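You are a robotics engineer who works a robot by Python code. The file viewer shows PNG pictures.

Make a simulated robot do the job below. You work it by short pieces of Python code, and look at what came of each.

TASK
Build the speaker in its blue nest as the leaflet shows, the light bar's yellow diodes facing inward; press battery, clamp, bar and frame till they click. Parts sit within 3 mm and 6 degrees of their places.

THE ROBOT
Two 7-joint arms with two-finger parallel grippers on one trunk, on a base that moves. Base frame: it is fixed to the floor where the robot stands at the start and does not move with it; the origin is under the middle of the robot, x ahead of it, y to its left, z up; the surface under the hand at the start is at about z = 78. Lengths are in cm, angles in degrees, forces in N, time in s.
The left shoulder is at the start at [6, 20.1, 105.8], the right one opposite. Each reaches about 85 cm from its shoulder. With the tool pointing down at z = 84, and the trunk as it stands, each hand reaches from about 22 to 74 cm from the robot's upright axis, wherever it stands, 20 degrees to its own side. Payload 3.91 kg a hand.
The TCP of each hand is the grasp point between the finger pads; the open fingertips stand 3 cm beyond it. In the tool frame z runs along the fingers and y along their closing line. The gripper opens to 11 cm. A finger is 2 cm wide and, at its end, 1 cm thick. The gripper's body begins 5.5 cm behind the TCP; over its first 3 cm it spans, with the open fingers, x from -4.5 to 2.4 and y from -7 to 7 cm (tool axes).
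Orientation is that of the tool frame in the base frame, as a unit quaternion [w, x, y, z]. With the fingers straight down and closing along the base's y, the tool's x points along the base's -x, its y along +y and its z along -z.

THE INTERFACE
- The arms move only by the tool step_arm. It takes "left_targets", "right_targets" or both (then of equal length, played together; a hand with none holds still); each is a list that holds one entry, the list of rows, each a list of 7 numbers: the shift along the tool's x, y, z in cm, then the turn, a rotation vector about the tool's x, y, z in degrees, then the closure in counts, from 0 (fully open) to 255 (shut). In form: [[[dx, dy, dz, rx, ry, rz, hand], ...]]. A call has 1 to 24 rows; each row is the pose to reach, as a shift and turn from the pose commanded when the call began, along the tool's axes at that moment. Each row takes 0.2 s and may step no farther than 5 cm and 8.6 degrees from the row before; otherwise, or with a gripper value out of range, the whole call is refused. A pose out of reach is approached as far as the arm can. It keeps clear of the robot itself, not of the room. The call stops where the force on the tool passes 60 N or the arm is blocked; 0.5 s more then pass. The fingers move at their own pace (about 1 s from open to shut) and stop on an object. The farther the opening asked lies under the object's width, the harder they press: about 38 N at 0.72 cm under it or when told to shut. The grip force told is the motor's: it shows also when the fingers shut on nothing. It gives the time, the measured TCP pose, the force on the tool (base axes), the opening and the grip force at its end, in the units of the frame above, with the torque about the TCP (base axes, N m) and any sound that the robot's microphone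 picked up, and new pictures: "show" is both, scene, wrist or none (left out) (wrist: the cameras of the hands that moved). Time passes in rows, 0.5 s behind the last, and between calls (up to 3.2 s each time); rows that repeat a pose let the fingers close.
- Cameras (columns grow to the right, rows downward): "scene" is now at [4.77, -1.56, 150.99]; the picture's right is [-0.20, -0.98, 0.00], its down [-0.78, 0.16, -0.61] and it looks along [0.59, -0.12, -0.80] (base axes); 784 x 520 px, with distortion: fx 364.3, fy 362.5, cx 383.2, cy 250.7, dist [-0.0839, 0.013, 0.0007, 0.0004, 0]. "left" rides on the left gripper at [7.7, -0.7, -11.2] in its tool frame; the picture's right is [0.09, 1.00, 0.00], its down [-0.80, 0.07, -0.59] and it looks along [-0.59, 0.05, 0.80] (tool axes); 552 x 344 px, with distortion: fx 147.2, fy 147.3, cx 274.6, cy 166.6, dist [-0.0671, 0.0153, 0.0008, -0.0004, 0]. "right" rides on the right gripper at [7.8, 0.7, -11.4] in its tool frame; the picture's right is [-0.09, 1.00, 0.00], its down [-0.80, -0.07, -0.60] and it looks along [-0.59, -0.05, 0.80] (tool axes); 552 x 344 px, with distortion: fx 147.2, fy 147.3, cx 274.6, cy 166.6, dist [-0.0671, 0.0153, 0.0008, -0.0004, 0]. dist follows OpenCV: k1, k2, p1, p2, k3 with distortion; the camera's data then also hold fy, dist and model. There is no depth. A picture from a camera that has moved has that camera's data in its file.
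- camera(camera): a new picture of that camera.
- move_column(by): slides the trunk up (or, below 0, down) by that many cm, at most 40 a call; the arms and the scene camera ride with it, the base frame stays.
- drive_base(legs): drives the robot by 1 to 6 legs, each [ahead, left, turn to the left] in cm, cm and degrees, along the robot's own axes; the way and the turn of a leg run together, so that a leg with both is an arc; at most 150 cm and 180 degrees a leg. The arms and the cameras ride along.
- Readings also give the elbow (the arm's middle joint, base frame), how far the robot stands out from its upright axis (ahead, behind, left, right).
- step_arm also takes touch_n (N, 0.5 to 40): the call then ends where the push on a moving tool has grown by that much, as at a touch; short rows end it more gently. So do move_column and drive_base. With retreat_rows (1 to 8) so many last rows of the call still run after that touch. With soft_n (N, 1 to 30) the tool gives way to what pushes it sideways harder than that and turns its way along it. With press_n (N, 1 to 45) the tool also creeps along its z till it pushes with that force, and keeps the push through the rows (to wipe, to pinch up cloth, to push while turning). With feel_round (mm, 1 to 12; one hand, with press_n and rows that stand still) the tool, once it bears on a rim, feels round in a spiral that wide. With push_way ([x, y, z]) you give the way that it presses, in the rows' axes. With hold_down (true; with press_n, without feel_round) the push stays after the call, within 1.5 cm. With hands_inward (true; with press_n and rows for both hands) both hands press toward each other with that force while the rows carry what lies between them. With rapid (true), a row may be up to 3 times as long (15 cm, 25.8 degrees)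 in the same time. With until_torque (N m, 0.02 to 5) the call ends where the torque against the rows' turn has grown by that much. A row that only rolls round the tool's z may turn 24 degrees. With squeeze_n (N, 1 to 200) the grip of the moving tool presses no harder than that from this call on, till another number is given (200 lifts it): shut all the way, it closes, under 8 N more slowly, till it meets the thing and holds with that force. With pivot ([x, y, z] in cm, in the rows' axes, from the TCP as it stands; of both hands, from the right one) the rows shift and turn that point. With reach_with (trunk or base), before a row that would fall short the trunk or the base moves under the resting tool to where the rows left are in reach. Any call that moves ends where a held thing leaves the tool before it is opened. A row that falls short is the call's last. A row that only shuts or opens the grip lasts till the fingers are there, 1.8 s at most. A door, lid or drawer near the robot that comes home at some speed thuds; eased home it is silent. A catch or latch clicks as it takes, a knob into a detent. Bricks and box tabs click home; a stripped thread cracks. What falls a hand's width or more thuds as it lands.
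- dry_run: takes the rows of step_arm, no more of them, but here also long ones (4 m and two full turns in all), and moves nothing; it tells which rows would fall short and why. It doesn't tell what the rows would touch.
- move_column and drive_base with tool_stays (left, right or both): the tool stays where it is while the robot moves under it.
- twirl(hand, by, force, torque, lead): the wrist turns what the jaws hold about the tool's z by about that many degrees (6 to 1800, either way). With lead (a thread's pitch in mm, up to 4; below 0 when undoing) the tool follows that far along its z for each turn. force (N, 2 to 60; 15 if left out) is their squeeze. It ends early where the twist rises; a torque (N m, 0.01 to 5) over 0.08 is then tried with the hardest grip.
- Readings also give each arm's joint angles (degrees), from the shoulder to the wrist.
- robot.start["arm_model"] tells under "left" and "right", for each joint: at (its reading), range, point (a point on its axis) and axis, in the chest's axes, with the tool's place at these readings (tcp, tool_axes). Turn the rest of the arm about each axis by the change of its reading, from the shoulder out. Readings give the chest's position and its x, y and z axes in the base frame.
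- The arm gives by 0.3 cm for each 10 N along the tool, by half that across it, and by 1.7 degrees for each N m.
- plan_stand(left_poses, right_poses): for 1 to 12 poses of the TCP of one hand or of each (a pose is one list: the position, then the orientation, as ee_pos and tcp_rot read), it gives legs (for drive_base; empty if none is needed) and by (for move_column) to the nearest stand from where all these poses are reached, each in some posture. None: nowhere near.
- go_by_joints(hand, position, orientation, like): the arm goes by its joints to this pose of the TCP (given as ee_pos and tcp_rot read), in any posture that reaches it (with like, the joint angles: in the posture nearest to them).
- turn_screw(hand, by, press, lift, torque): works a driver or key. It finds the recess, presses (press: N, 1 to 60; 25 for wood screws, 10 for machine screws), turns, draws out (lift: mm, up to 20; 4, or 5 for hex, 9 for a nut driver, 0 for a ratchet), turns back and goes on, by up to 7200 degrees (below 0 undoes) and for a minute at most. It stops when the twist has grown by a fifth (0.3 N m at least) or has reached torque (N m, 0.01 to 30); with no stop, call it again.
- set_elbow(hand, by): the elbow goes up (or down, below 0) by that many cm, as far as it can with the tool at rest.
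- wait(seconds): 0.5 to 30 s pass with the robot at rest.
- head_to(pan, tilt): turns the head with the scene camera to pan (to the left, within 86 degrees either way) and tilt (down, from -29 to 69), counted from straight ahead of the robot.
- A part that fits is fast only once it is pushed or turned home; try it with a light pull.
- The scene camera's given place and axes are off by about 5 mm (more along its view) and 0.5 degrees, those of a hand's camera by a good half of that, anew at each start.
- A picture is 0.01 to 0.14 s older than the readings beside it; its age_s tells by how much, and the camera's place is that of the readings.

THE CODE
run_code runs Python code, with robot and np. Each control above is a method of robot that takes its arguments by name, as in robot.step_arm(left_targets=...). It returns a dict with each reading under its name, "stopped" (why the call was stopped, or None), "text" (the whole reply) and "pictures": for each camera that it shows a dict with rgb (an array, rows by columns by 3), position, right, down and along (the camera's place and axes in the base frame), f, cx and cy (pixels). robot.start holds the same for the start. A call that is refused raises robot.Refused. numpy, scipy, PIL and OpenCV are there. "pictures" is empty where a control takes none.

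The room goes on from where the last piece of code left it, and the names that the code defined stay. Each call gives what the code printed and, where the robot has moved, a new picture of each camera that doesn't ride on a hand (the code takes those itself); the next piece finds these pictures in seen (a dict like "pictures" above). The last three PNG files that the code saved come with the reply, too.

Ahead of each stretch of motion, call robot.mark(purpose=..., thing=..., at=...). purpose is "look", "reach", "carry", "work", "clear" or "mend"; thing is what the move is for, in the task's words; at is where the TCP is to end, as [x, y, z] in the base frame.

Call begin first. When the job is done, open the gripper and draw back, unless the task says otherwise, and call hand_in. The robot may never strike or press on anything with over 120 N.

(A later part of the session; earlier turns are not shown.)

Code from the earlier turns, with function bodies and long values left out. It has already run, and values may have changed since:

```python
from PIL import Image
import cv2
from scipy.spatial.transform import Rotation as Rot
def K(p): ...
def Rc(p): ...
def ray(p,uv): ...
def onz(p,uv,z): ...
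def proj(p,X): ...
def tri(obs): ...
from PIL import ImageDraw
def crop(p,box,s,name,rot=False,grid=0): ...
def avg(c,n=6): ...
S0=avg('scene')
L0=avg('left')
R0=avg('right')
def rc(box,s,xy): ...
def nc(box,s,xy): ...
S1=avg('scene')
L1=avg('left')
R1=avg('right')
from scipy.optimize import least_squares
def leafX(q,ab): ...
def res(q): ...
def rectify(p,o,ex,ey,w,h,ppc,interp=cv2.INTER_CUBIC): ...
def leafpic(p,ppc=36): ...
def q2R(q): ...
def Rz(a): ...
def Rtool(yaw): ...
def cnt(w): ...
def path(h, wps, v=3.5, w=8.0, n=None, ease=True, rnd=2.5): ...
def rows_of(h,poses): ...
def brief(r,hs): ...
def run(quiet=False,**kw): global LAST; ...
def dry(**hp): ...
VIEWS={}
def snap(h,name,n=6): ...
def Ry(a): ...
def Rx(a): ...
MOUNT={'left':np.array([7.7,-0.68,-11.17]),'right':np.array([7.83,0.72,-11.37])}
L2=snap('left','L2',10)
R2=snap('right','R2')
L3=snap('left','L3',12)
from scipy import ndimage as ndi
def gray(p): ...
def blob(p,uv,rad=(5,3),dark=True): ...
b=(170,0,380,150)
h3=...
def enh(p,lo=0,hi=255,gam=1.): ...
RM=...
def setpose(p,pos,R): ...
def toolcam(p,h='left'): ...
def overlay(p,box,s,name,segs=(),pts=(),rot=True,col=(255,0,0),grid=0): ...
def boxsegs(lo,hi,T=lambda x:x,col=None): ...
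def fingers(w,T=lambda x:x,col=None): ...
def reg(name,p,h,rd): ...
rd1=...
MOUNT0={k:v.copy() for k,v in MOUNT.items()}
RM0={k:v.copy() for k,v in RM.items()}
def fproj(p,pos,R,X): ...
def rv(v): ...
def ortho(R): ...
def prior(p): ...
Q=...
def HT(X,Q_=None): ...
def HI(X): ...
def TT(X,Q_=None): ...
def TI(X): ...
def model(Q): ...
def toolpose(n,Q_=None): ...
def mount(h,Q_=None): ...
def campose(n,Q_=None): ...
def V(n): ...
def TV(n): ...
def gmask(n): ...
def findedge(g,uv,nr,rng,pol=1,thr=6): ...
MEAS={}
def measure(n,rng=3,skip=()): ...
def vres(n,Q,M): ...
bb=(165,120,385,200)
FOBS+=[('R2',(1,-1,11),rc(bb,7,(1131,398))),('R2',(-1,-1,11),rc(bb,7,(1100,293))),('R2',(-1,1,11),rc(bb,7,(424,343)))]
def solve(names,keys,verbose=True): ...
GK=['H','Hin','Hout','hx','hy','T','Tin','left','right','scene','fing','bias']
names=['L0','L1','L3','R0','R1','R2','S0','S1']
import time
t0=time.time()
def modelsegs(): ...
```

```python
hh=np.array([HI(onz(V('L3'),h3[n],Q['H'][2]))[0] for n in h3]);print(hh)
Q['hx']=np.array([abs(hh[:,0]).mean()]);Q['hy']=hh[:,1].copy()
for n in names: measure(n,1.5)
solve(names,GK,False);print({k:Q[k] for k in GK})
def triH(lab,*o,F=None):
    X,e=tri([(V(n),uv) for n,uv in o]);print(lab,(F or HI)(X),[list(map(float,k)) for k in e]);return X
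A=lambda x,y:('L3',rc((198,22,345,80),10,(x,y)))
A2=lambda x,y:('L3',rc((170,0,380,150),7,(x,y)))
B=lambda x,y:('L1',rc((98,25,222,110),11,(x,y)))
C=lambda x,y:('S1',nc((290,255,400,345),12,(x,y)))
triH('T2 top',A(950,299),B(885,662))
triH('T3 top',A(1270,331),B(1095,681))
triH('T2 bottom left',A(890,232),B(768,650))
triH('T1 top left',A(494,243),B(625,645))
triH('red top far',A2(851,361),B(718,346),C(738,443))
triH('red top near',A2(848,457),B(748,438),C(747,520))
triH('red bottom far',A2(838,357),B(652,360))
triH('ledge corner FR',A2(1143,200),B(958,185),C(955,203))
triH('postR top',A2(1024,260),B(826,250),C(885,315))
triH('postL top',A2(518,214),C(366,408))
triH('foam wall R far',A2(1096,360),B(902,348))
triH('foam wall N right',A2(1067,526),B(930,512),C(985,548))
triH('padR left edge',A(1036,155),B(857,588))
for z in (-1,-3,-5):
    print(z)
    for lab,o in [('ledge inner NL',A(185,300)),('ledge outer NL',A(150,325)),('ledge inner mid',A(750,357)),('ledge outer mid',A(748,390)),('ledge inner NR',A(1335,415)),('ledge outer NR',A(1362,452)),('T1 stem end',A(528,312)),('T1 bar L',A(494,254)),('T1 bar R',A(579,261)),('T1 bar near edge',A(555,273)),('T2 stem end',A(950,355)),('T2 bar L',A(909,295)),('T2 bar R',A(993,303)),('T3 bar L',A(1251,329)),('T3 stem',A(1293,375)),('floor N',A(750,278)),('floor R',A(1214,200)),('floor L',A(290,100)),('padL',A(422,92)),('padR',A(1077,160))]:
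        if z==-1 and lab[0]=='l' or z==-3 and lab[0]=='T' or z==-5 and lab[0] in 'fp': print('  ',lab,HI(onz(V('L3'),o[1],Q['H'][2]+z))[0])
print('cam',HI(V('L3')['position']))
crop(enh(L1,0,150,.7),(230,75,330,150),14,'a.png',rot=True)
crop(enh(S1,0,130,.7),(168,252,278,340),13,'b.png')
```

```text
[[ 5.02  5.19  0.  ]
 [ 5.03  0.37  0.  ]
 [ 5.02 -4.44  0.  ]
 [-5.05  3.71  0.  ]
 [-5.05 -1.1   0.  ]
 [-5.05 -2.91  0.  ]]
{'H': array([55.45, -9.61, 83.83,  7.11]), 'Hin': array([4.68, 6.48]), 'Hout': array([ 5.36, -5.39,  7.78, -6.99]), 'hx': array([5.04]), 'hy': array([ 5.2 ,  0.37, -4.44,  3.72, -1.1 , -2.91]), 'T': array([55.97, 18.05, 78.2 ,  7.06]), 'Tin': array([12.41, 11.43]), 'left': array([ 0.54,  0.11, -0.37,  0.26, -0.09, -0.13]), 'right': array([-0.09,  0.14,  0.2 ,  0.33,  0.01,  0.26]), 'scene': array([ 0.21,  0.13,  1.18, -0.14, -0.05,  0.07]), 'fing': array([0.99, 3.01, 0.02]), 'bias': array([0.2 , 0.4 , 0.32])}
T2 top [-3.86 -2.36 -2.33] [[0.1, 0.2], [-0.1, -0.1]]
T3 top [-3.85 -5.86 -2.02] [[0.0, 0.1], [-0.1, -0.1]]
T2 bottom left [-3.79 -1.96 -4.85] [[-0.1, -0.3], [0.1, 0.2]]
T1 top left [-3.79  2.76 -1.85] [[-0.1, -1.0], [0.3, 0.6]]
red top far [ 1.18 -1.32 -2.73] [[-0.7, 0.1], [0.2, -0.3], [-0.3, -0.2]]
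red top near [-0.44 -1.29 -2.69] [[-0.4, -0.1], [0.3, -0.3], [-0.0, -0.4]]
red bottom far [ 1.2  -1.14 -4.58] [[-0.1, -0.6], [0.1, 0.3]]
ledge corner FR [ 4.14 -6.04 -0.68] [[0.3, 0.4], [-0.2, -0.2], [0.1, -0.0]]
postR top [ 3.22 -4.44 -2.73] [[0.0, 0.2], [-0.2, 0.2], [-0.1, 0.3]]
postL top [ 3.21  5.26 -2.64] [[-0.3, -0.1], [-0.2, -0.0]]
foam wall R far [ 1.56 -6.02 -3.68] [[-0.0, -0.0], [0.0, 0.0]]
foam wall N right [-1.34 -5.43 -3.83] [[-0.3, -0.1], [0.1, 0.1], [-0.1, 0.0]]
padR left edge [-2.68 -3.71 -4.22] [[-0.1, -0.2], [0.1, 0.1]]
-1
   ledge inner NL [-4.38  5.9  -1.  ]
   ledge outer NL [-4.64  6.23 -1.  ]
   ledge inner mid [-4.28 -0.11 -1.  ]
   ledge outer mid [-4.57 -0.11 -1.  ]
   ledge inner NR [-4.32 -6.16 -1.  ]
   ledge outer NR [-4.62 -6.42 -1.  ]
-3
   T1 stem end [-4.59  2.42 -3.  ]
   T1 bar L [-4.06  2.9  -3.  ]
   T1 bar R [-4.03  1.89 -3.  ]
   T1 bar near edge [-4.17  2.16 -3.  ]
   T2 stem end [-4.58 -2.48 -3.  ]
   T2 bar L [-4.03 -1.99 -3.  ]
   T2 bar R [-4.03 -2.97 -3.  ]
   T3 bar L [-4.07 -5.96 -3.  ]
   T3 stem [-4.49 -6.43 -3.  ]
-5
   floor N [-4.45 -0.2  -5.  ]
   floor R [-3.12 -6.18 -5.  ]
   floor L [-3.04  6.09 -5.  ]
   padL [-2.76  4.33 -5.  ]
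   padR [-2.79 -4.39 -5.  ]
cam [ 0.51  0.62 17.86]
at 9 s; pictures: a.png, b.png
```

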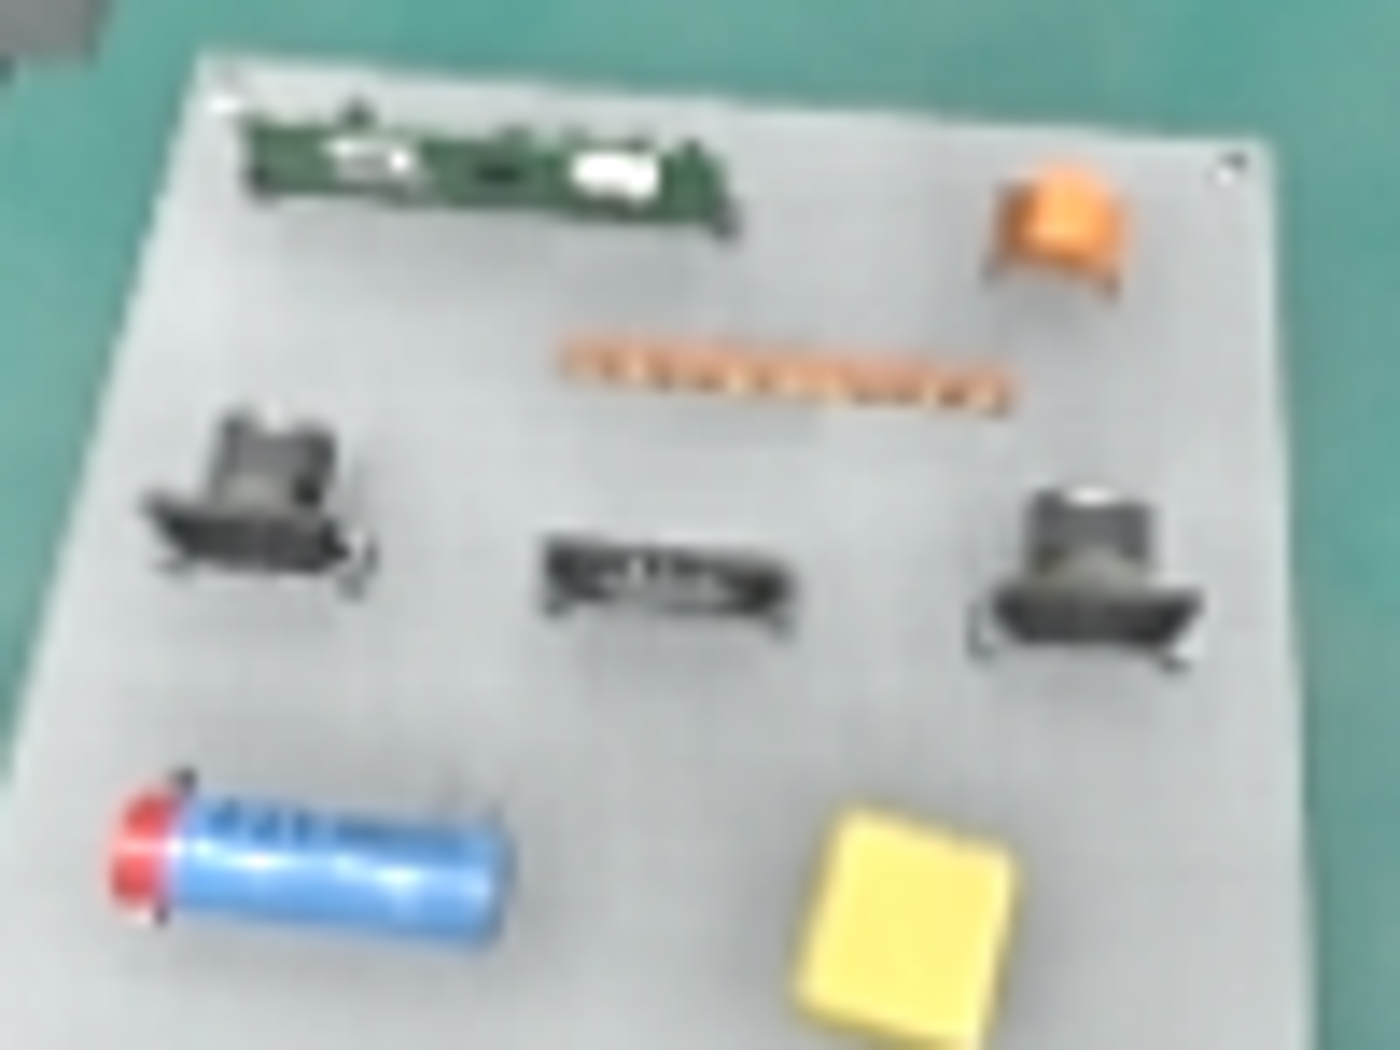

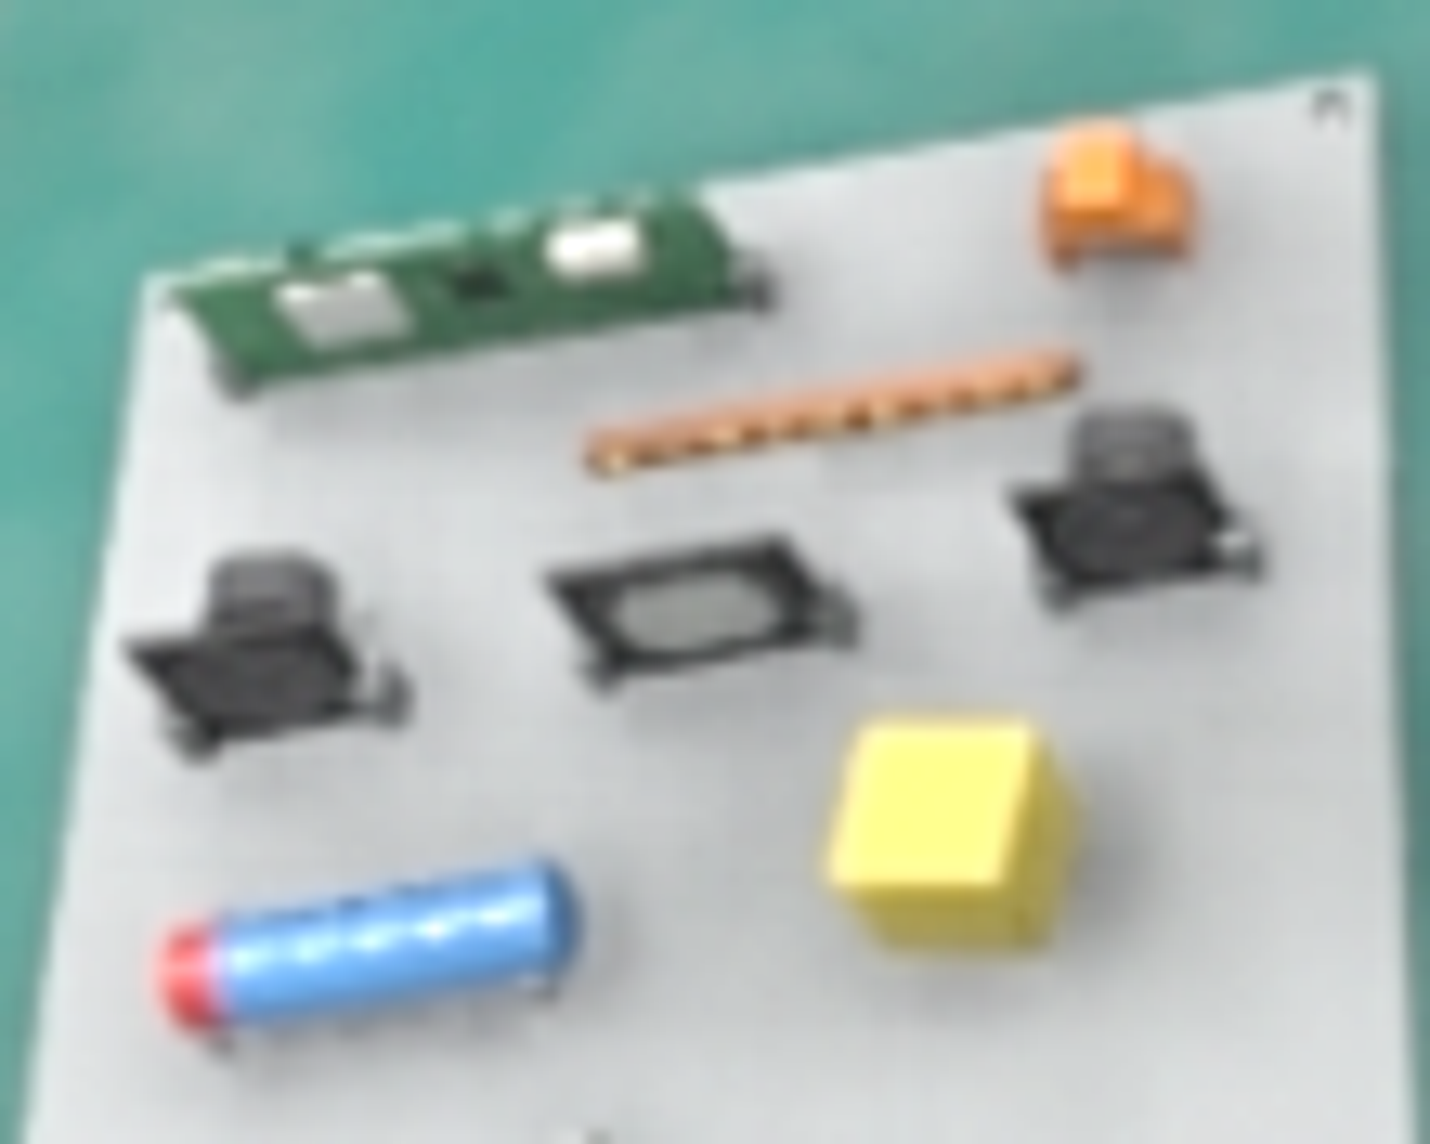

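```python
D=lambda x,y:('L3',rc((355,105,505,205),10,(x,y)))
E_=lambda x,y:('L1',rc((230,75,330,150),14,(x,y)))
F_=lambda x,y:('S1',nc((168,252,278,340),13,(x,y)))
for lab,*o in [('s2 TL',D(975,547),E_(990,585),F_(1000,488)),('s2 TR',E_(1205,592),F_(1188,470)),('s2 BR',D(1275,615),F_(1232,555)),('s2 magnet back top',D(1183,458),E_(1092,490),F_(1130,410)),
 ('s1 TL',D(125,466),E_(138,494),F_(118,642)),('s1 magnet back top',D(410,393),E_(272,408),F_(268,553)),('rad TL',D(530,500),E_(540,538),F_(540,570)),('rad TR',D(780,525),E_(785,556),F_(785,535)),('rad BR',D(895,578),F_(835,625)),
 ('pcb TL',D(462,103),E_(240,120),F_(165,292)),('pcb TR',D(925,130),E_(715,155),F_(705,205)),('pcb BR',D(1030,222),F_(752,300)),('bar TL',D(812,335),E_(555,348),F_(578,445)),('bar TR',D(1235,365),E_(1015,385),F_(1072,358)),('clamp top',D(1285,180),E_(1068,205),F_(1088,165)),
 ('foam TFL',D(748,778),E_(842,802),F_(868,718)),('foam TFR',D(905,832),E_(1022,850),F_(1035,720)),('foam TNL',D(612,975),E_(795,1005),F_(828,885)),('batt end',D(503,865),F_(548,912))]:
    triH(lab,*o,F=TI)
def hsegs(zl=-1.3,zf=-4.8,xi=4.4,yi=6.15):
    return boxsegs((-4.68,-6.48,zl),(4.68,6.48,zl),HT,'red')+boxsegs((-xi,-yi,zl),(xi,yi,zl),HT,'yellow')+boxsegs((-xi,-yi,zf),(xi,yi,zf),HT,'cyan')
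overlay(enh(V('L3'),20,190),(195,20,350,145),9,'a.png',hsegs())
overlay(enh(V('L1'),20,190),(98,25,222,110),11,'b.png',hsegs())
overlay(enh(V('S1'),20,190),(290,255,400,345),12,'c.png',hsegs(),rot=False)
```

```text
s2 TL [ 2.11 -5.66  3.41] [[0.1, 0.1], [-0.3, 0.3], [-0.3, 0.5]]
s2 TR [ 2.02 -9.06  3.57] [[0.6, -0.6], [0.5, -0.8]]
s2 BR [ 2.16 -8.78  0.45] [[-0.4, -0.7], [-0.4, -0.4]]
s2 magnet back top [ 4.19 -7.5   2.29] [[-0.3, -0.3], [-0.2, 0.1], [-0.4, -0.0]]
s1 TL [2.08 9.18 3.56] [[-0.3, -0.0], [0.0, -0.2], [-0.1, -0.2]]
s1 magnet back top [4.18 7.45 2.35] [[-0.3, 0.2], [-0.2, -0.2], [-0.4, -0.0]]
rad TL [2.08 2.08 3.56] [[-0.2, -0.1], [-0.2, -0.0], [-0.3, -0.1]]
rad TR [ 2.18 -2.04  3.27] [[-0.2, 0.0], [0.2, -0.3], [0.1, -0.3]]
rad BR [ 1.95 -1.95  0.82] [[-0.6, -1.1], [-0.5, -0.7]]
pcb TL [9.53 9.28 3.27] [[0.1, -0.4], [0.3, 0.2], [0.4, -0.2]]
pcb TR [ 9.8  -0.08  2.93] [[-0.2, -0.5], [-0.0, -0.0], [-0.2, -0.3]]
pcb BR [9.58 0.   0.16] [[-0.1, -0.4], [-0.1, -0.3]]
bar TL [6.56 2.77 0.63] [[0.1, -0.3], [-0.0, 0.2], [0.1, 0.0]]
bar TR [ 6.62 -6.15  0.68] [[0.2, -0.3], [0.1, 0.2], [0.2, -0.1]]
clamp top [ 9.67 -6.91  2.29] [[0.3, -0.1], [0.2, 0.1], [0.4, -0.1]]
foam TFL [-1.54 -3.37  2.91] [[-0.3, 0.2], [-0.2, -0.2], [-0.3, 0.0]]
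foam TFR [-2.04 -6.22  2.89] [[-0.2, 0.0], [0.2, -0.3], [0.1, -0.3]]
foam TNL [-4.45 -2.8   2.8 ] [[-0.1, -0.6], [0.0, 0.2], [-0.1, -0.2]]
batt end [-3.06  2.51  0.82] [[0.4, 0.5], [0.3, 0.3]]
at 9 s; pictures: a.png, b.png, c.png
```

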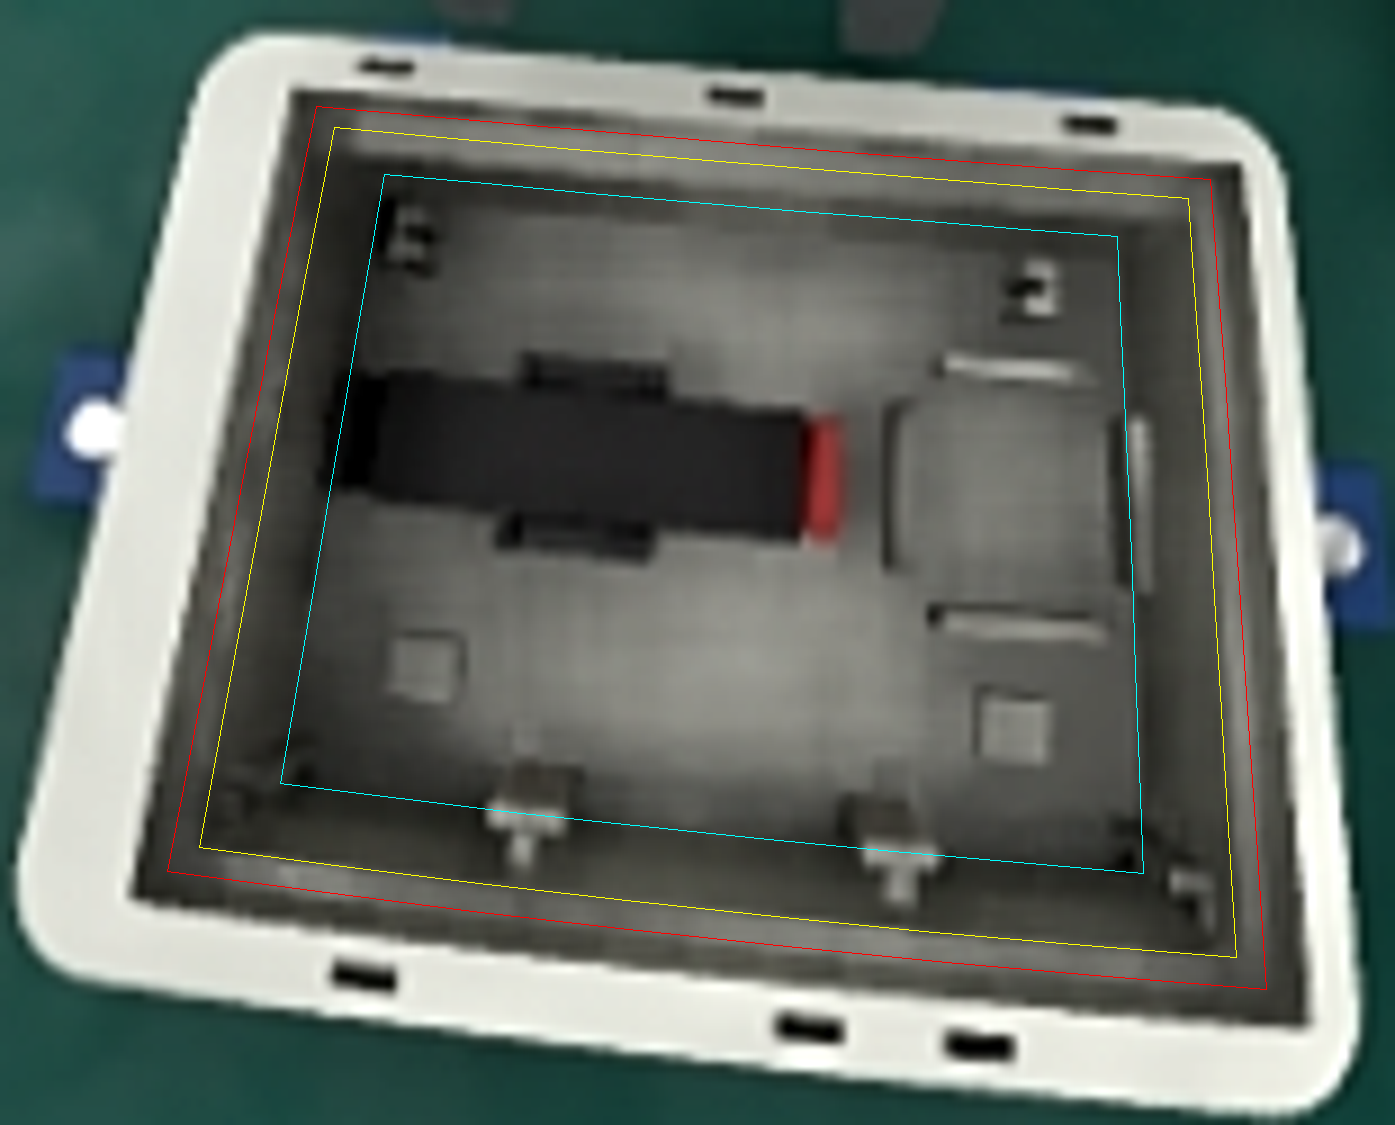

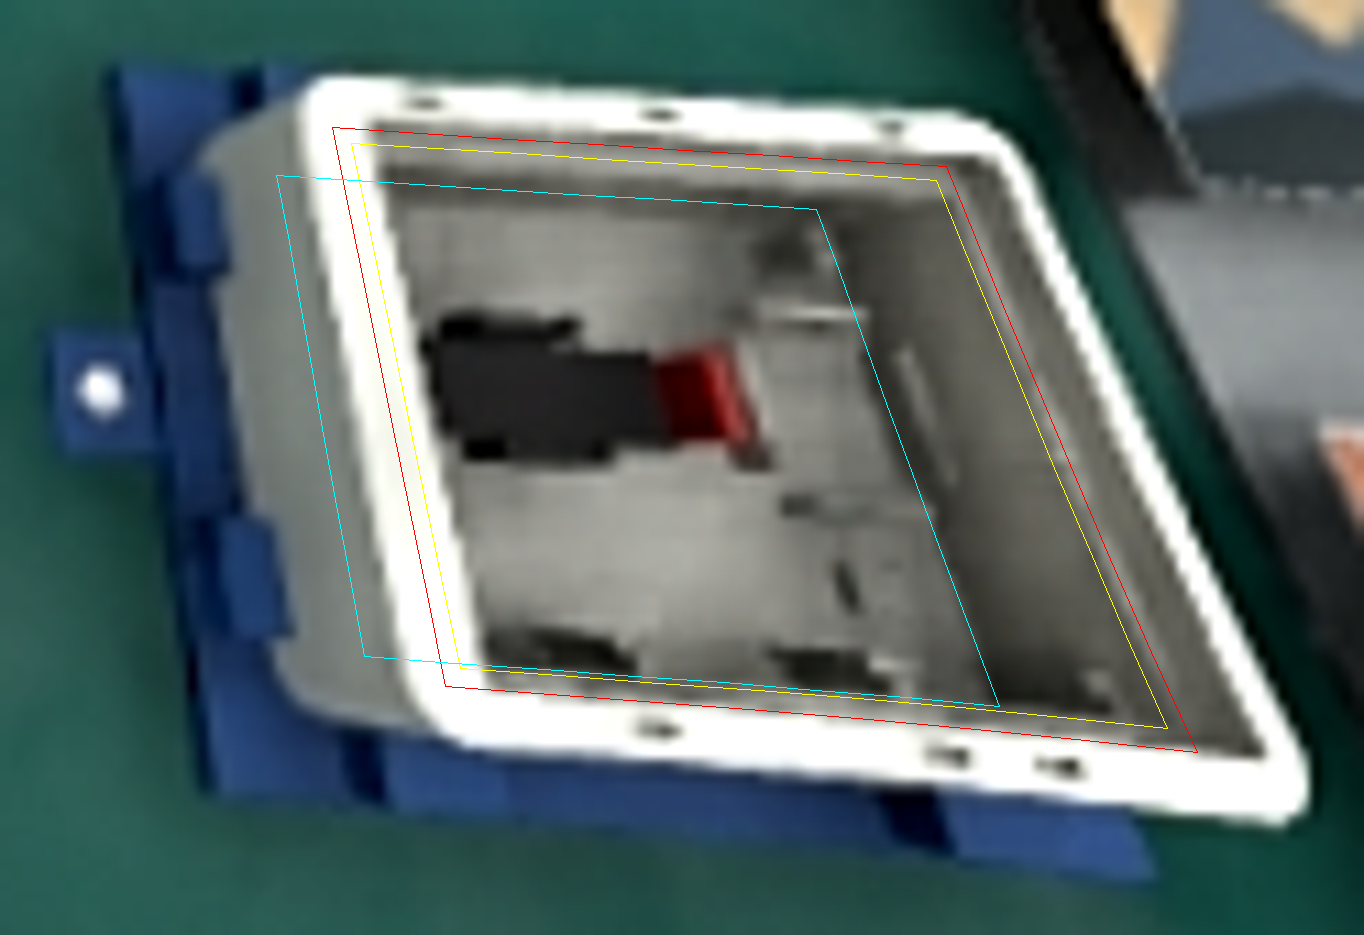

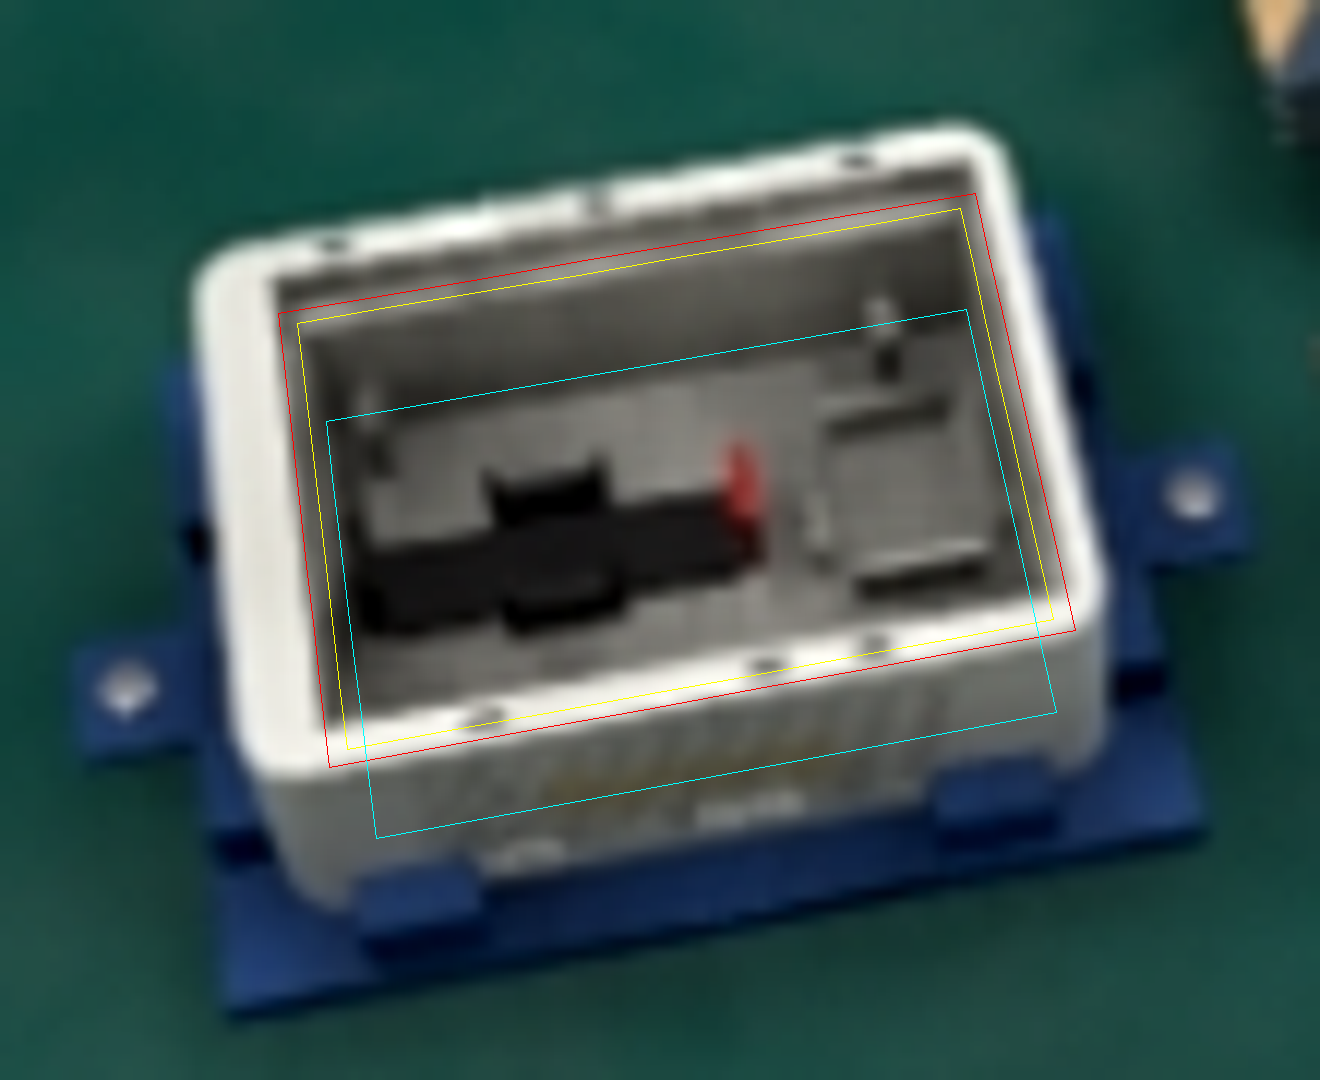

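```python
YAW=7.1
OFF={'left':np.zeros(3),'right':np.zeros(3)}
def locate(h,name,n=8,held=None,skip=(),rngs=(3,2,1.5)):
    p=snap(h,name,n);p['skip']=skip
    if held is not None: p['held']=held
    Q[name]=np.zeros(6)
    for rng in rngs:
        measure(name,rng);solve([name],[],rng==rngs[-1])
    if name not in names: names.append(name)
    return report(name)
def report(name):
    p=VIEWS[name];t,R=toolpose(name)
    print(name,'tool H',HI(t),'T',TI(t),'true-cmd',t-p['cmd']['p'],'rot true-cmd',np.degrees(Rot.from_matrix(R@p['cmd']['R'].T).as_rotvec()))
    return t,R
def mark(pu,th,at): robot.mark(purpose=pu,thing=th,at=[float(x) for x in at])
mark('reach','first speaker driver',TT((4.15,-7.4,4.4)))
r=run(left=path('left',[(TT((4.15,-13,10.3)),Rtool(0),3.4),(TT((4.15,-7.4,7.6)),None,None)],v=3.2))
locate('left','L4',12)
crop(VIEWS['L4'],(0,0,552,344),2,'a.png',rot=True);crop(enh(VIEWS['L4'],0,150,.7),(235,100,310,165),18,'b.png',rot=True);crop(enh(VIEWS['L4'],0,150,.7),(300,100,440,175),11,'c.png',rot=True)
```

```text
t=11.1 left pos [60.95 11.29 85.77] err [-0.05  0.07 -0.03] rot err [0.11 0.12 0.01] F [0.3, -0.7, -0.2] T [-0.01, 0.0, -0.01] open 3.39 grip 0.0
  !! None ["left joints allow a turn about the tool's z of: [210.0, -210.0]"]
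L4 [-0.01 -0.1   0.06  0.02 -0.06  0.04] sd [0.03 0.02 0.02 0.07 0.09 0.07] n=124 med=0.27
L4 tool H [ 7.95 19.98  2.01] T [ 4.02 -7.4   7.64] true-cmd [-0.13 -0.02  0.04] rot true-cmd [0.07 0.09 0.06]
at 11 s; pictures: scene, a.png, b.png, c.png
```

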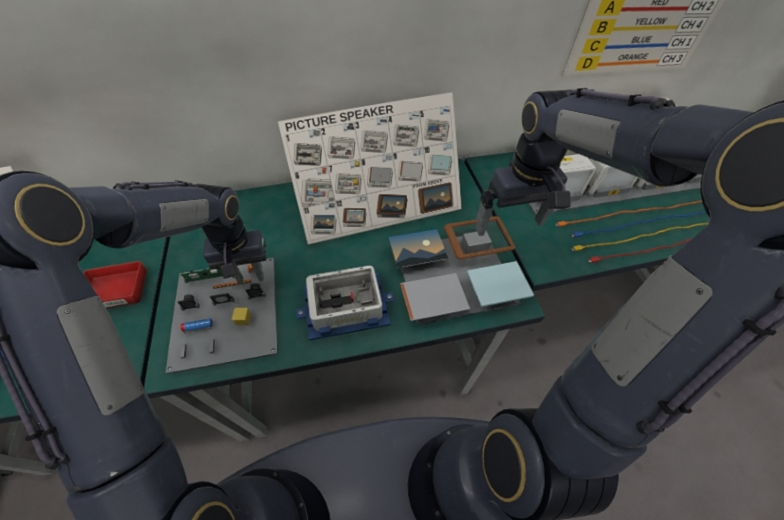

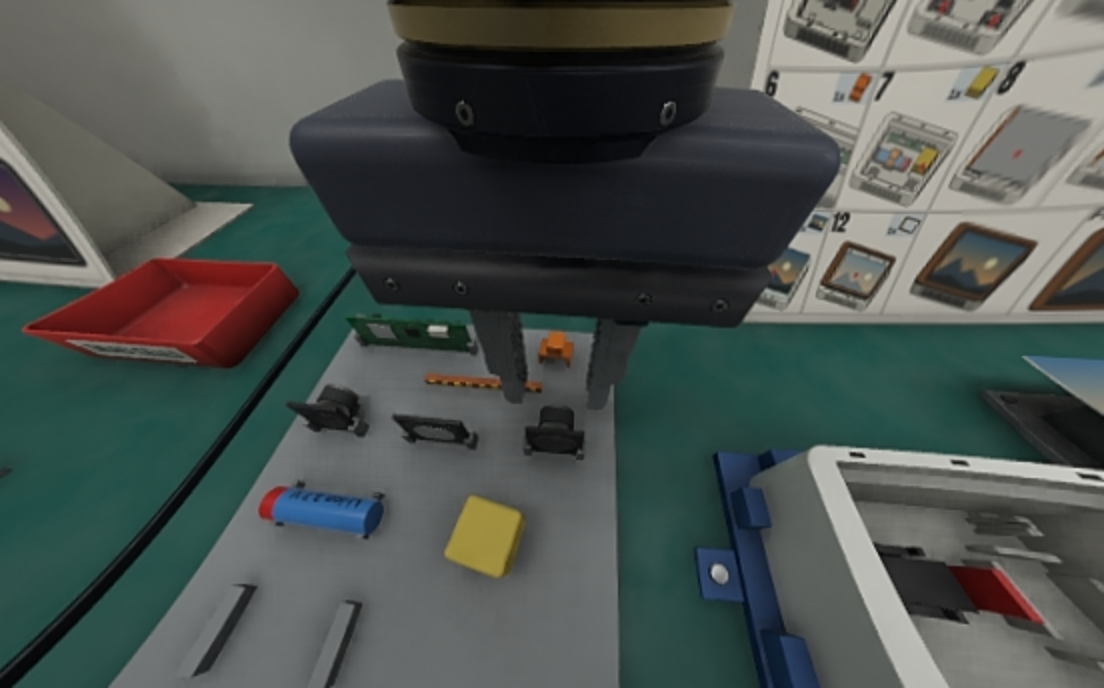

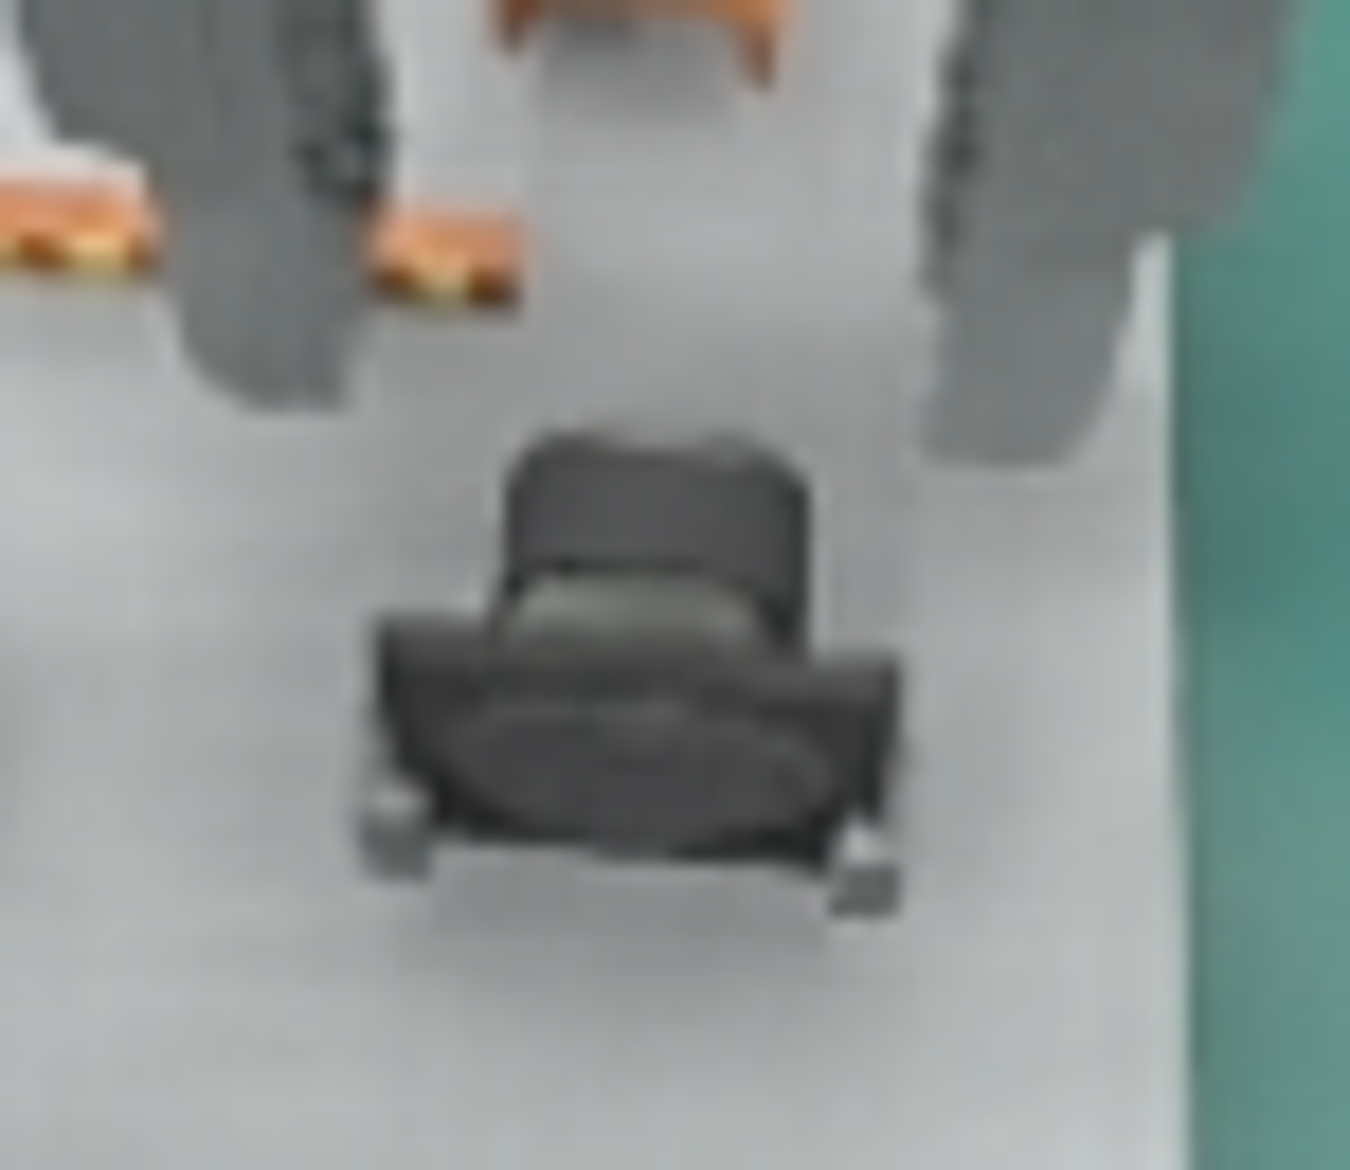

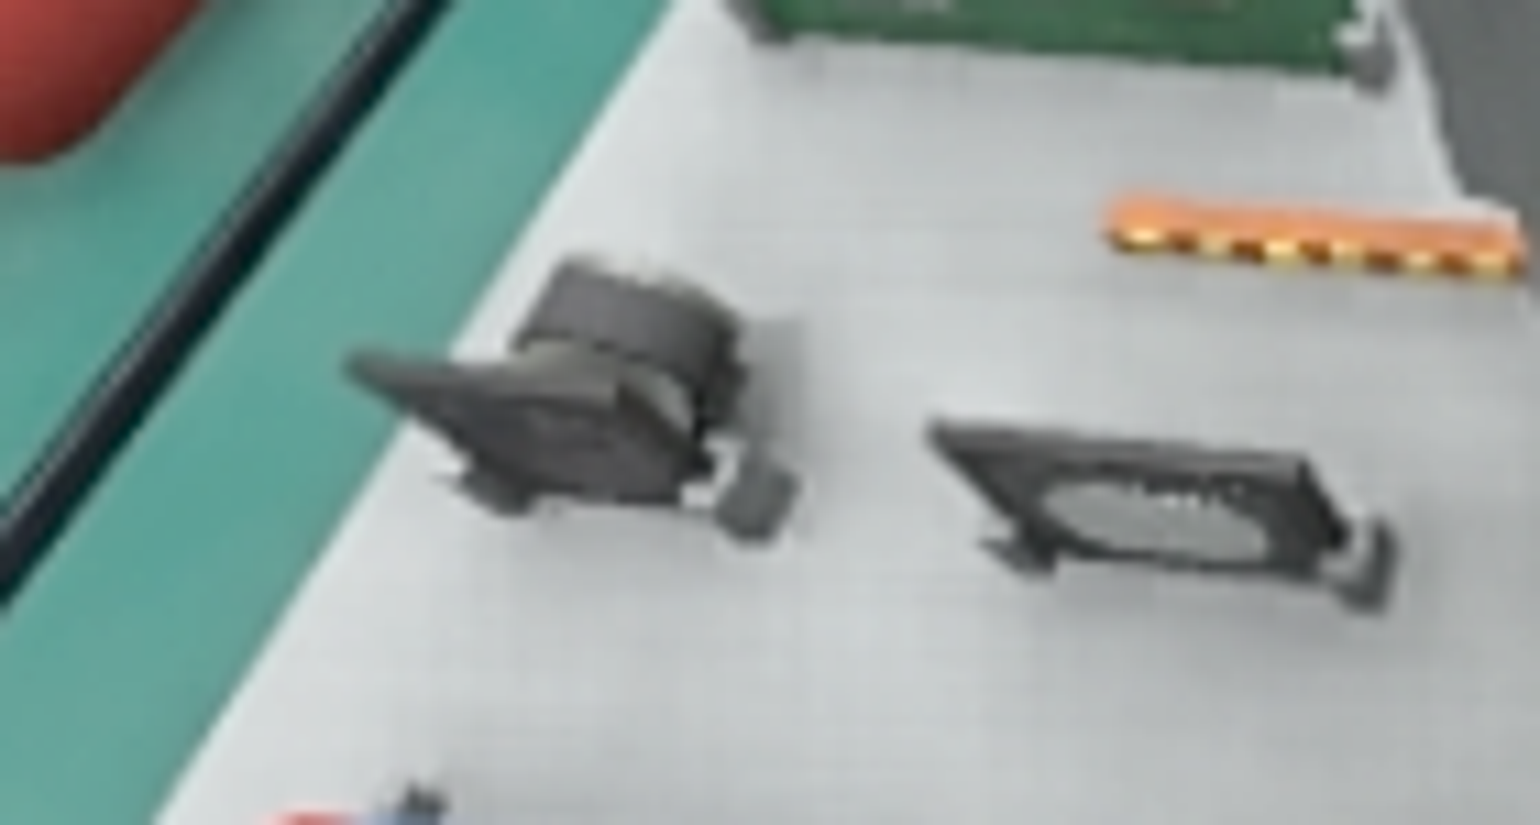

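```python
bb=(235,100,310,165)
FOBS+=[('L4',(1,1,3.4),rc(bb,18,(347,415))),('L4',(1,-1,3.4),rc(bb,18,(924,462))),('L4',(-1,1,3.4),rc(bb,18,(397,150))),('L4',(-1,-1,3.4),rc(bb,18,(920,190)))]
solve(names,GK,False);print({k:Q[k] for k in ['H','T','left','fing']});report('L4')
def onplane(n,uv,axis,val,F=TT,FI=TI):
    p=V(n);o=FI(p['position']);d=FI(p['position']+ray(p,uv)[0])-o;return o+d*(val-o[axis])/d[axis]
G4=lambda x,y:('L4',rc((235,100,310,165),18,(x,y)))
H4=lambda x,y:('L4',rc((300,100,440,175),11,(x,y)))
print('cam',TI(V('L4')['position']))
print('bottom front',onplane(*G4(480,838),2,0),onplane(*G4(800,866),2,0),'rad',onplane(*H4(1100,562),2,0),onplane(*H4(1300,578),2,0),'s1',onplane(*H4(660,505),2,0),'pcb',onplane(*H4(850,35),2,0),onplane(*H4(1300,72),2,0))
triH('s2 TL back',G4(375,615),D(985,540),E_(990,578),F=TI);triH('s1 TL',H4(338,362),D(125,466),E_(138,494),F=TI);triH('rad TL',H4(918,428),D(530,500),E_(540,538),F=TI);triH('rad TR',H4(1303,462),D(780,525),E_(785,556),F=TI)
for z in (3.2,3.4): print(z,[onplane(*G4(*a),2,z) for a in [(375,615),(903,657),(375,660),(900,702)]])
def circ(x,r,zc,T,yc=0,col='cyan'):
    a=np.linspace(0,2*np.pi,25);return [(T(np.c_[x+0*a,yc+r*np.cos(a),zc+r*np.sin(a)]),col)]
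def driver(T,W=3.3,Hh=3.3,t=.3,r=1.,x0=1.05,x1=2.05):
    return boxsegs((0,-W/2,0),(t,W/2,Hh),T,'red')+circ(x0,r,Hh/2,T)+circ(x1,r,Hh/2,T)
sg=driver(lambda X:TT(X+[2.,-7.45,0]))+driver(lambda X:TT(X+[2.,7.45,0]))+boxsegs((2.03,-2.05,0),(2.25,2.05,3.3),TT)
overlay(enh(V('L4'),0,150,.7),(235,100,310,165),18,'a.png',sg);overlay(enh(V('L4'),0,150,.7),(300,100,440,175),11,'b.png',sg);overlay(enh(V('L3'),0,150,.7),(355,125,505,175),10,'c.png',sg)
```

```text
{'H': array([55.47, -9.59, 83.81,  7.11]), 'T': array([56.  , 18.09, 78.18,  7.04]), 'left': array([ 0.54,  0.1 , -0.38,  0.25, -0.14, -0.14]), 'fing': array([0.99, 3.01, 0.02])}
L4 tool H [ 7.94 20.    2.  ] T [ 4.   -7.4   7.64] true-cmd [-0.12  0.02  0.02] rot true-cmd [0.06 0.1  0.05]
cam [-4.22 -8.01 19.2 ]
bottom front [ 1.96 -6.38  0.  ] [ 1.97 -8.72  0.  ] rad [1.91 1.36 0.  ] [ 1.98 -1.18  0.  ] s1 [1.98 7.34 0.  ] pcb [9.58 8.22 0.  ] [9.54 0.95 0.  ]
s2 TL back [ 2.23 -5.69  3.28] [[1.1, -0.1], [-0.2, -0.1], [-0.4, 0.2]]
s1 TL [2.06 9.19 3.55] [[0.2, 0.5], [-0.4, -0.1], [0.0, -0.2]]
rad TL [2.05 2.12 3.55] [[-0.0, 0.6], [-0.1, -0.3], [0.0, -0.1]]
rad TR [ 2.18 -2.06  3.31] [[-0.2, 0.3], [-0.0, 0.1], [0.1, -0.2]]
3.2 [array([ 2.29, -5.81,  3.2 ]), array([ 2.32, -9.18,  3.2 ]), array([ 2.  , -5.85,  3.2 ]), array([ 2.02, -9.17,  3.2 ])]
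3.4 [array([ 2.21, -5.84,  3.4 ]), array([ 2.24, -9.16,  3.4 ]), array([ 1.92, -5.88,  3.4 ]), array([ 1.95, -9.15,  3.4 ])]
at 11 s; pictures: a.png, b.png, c.png
```

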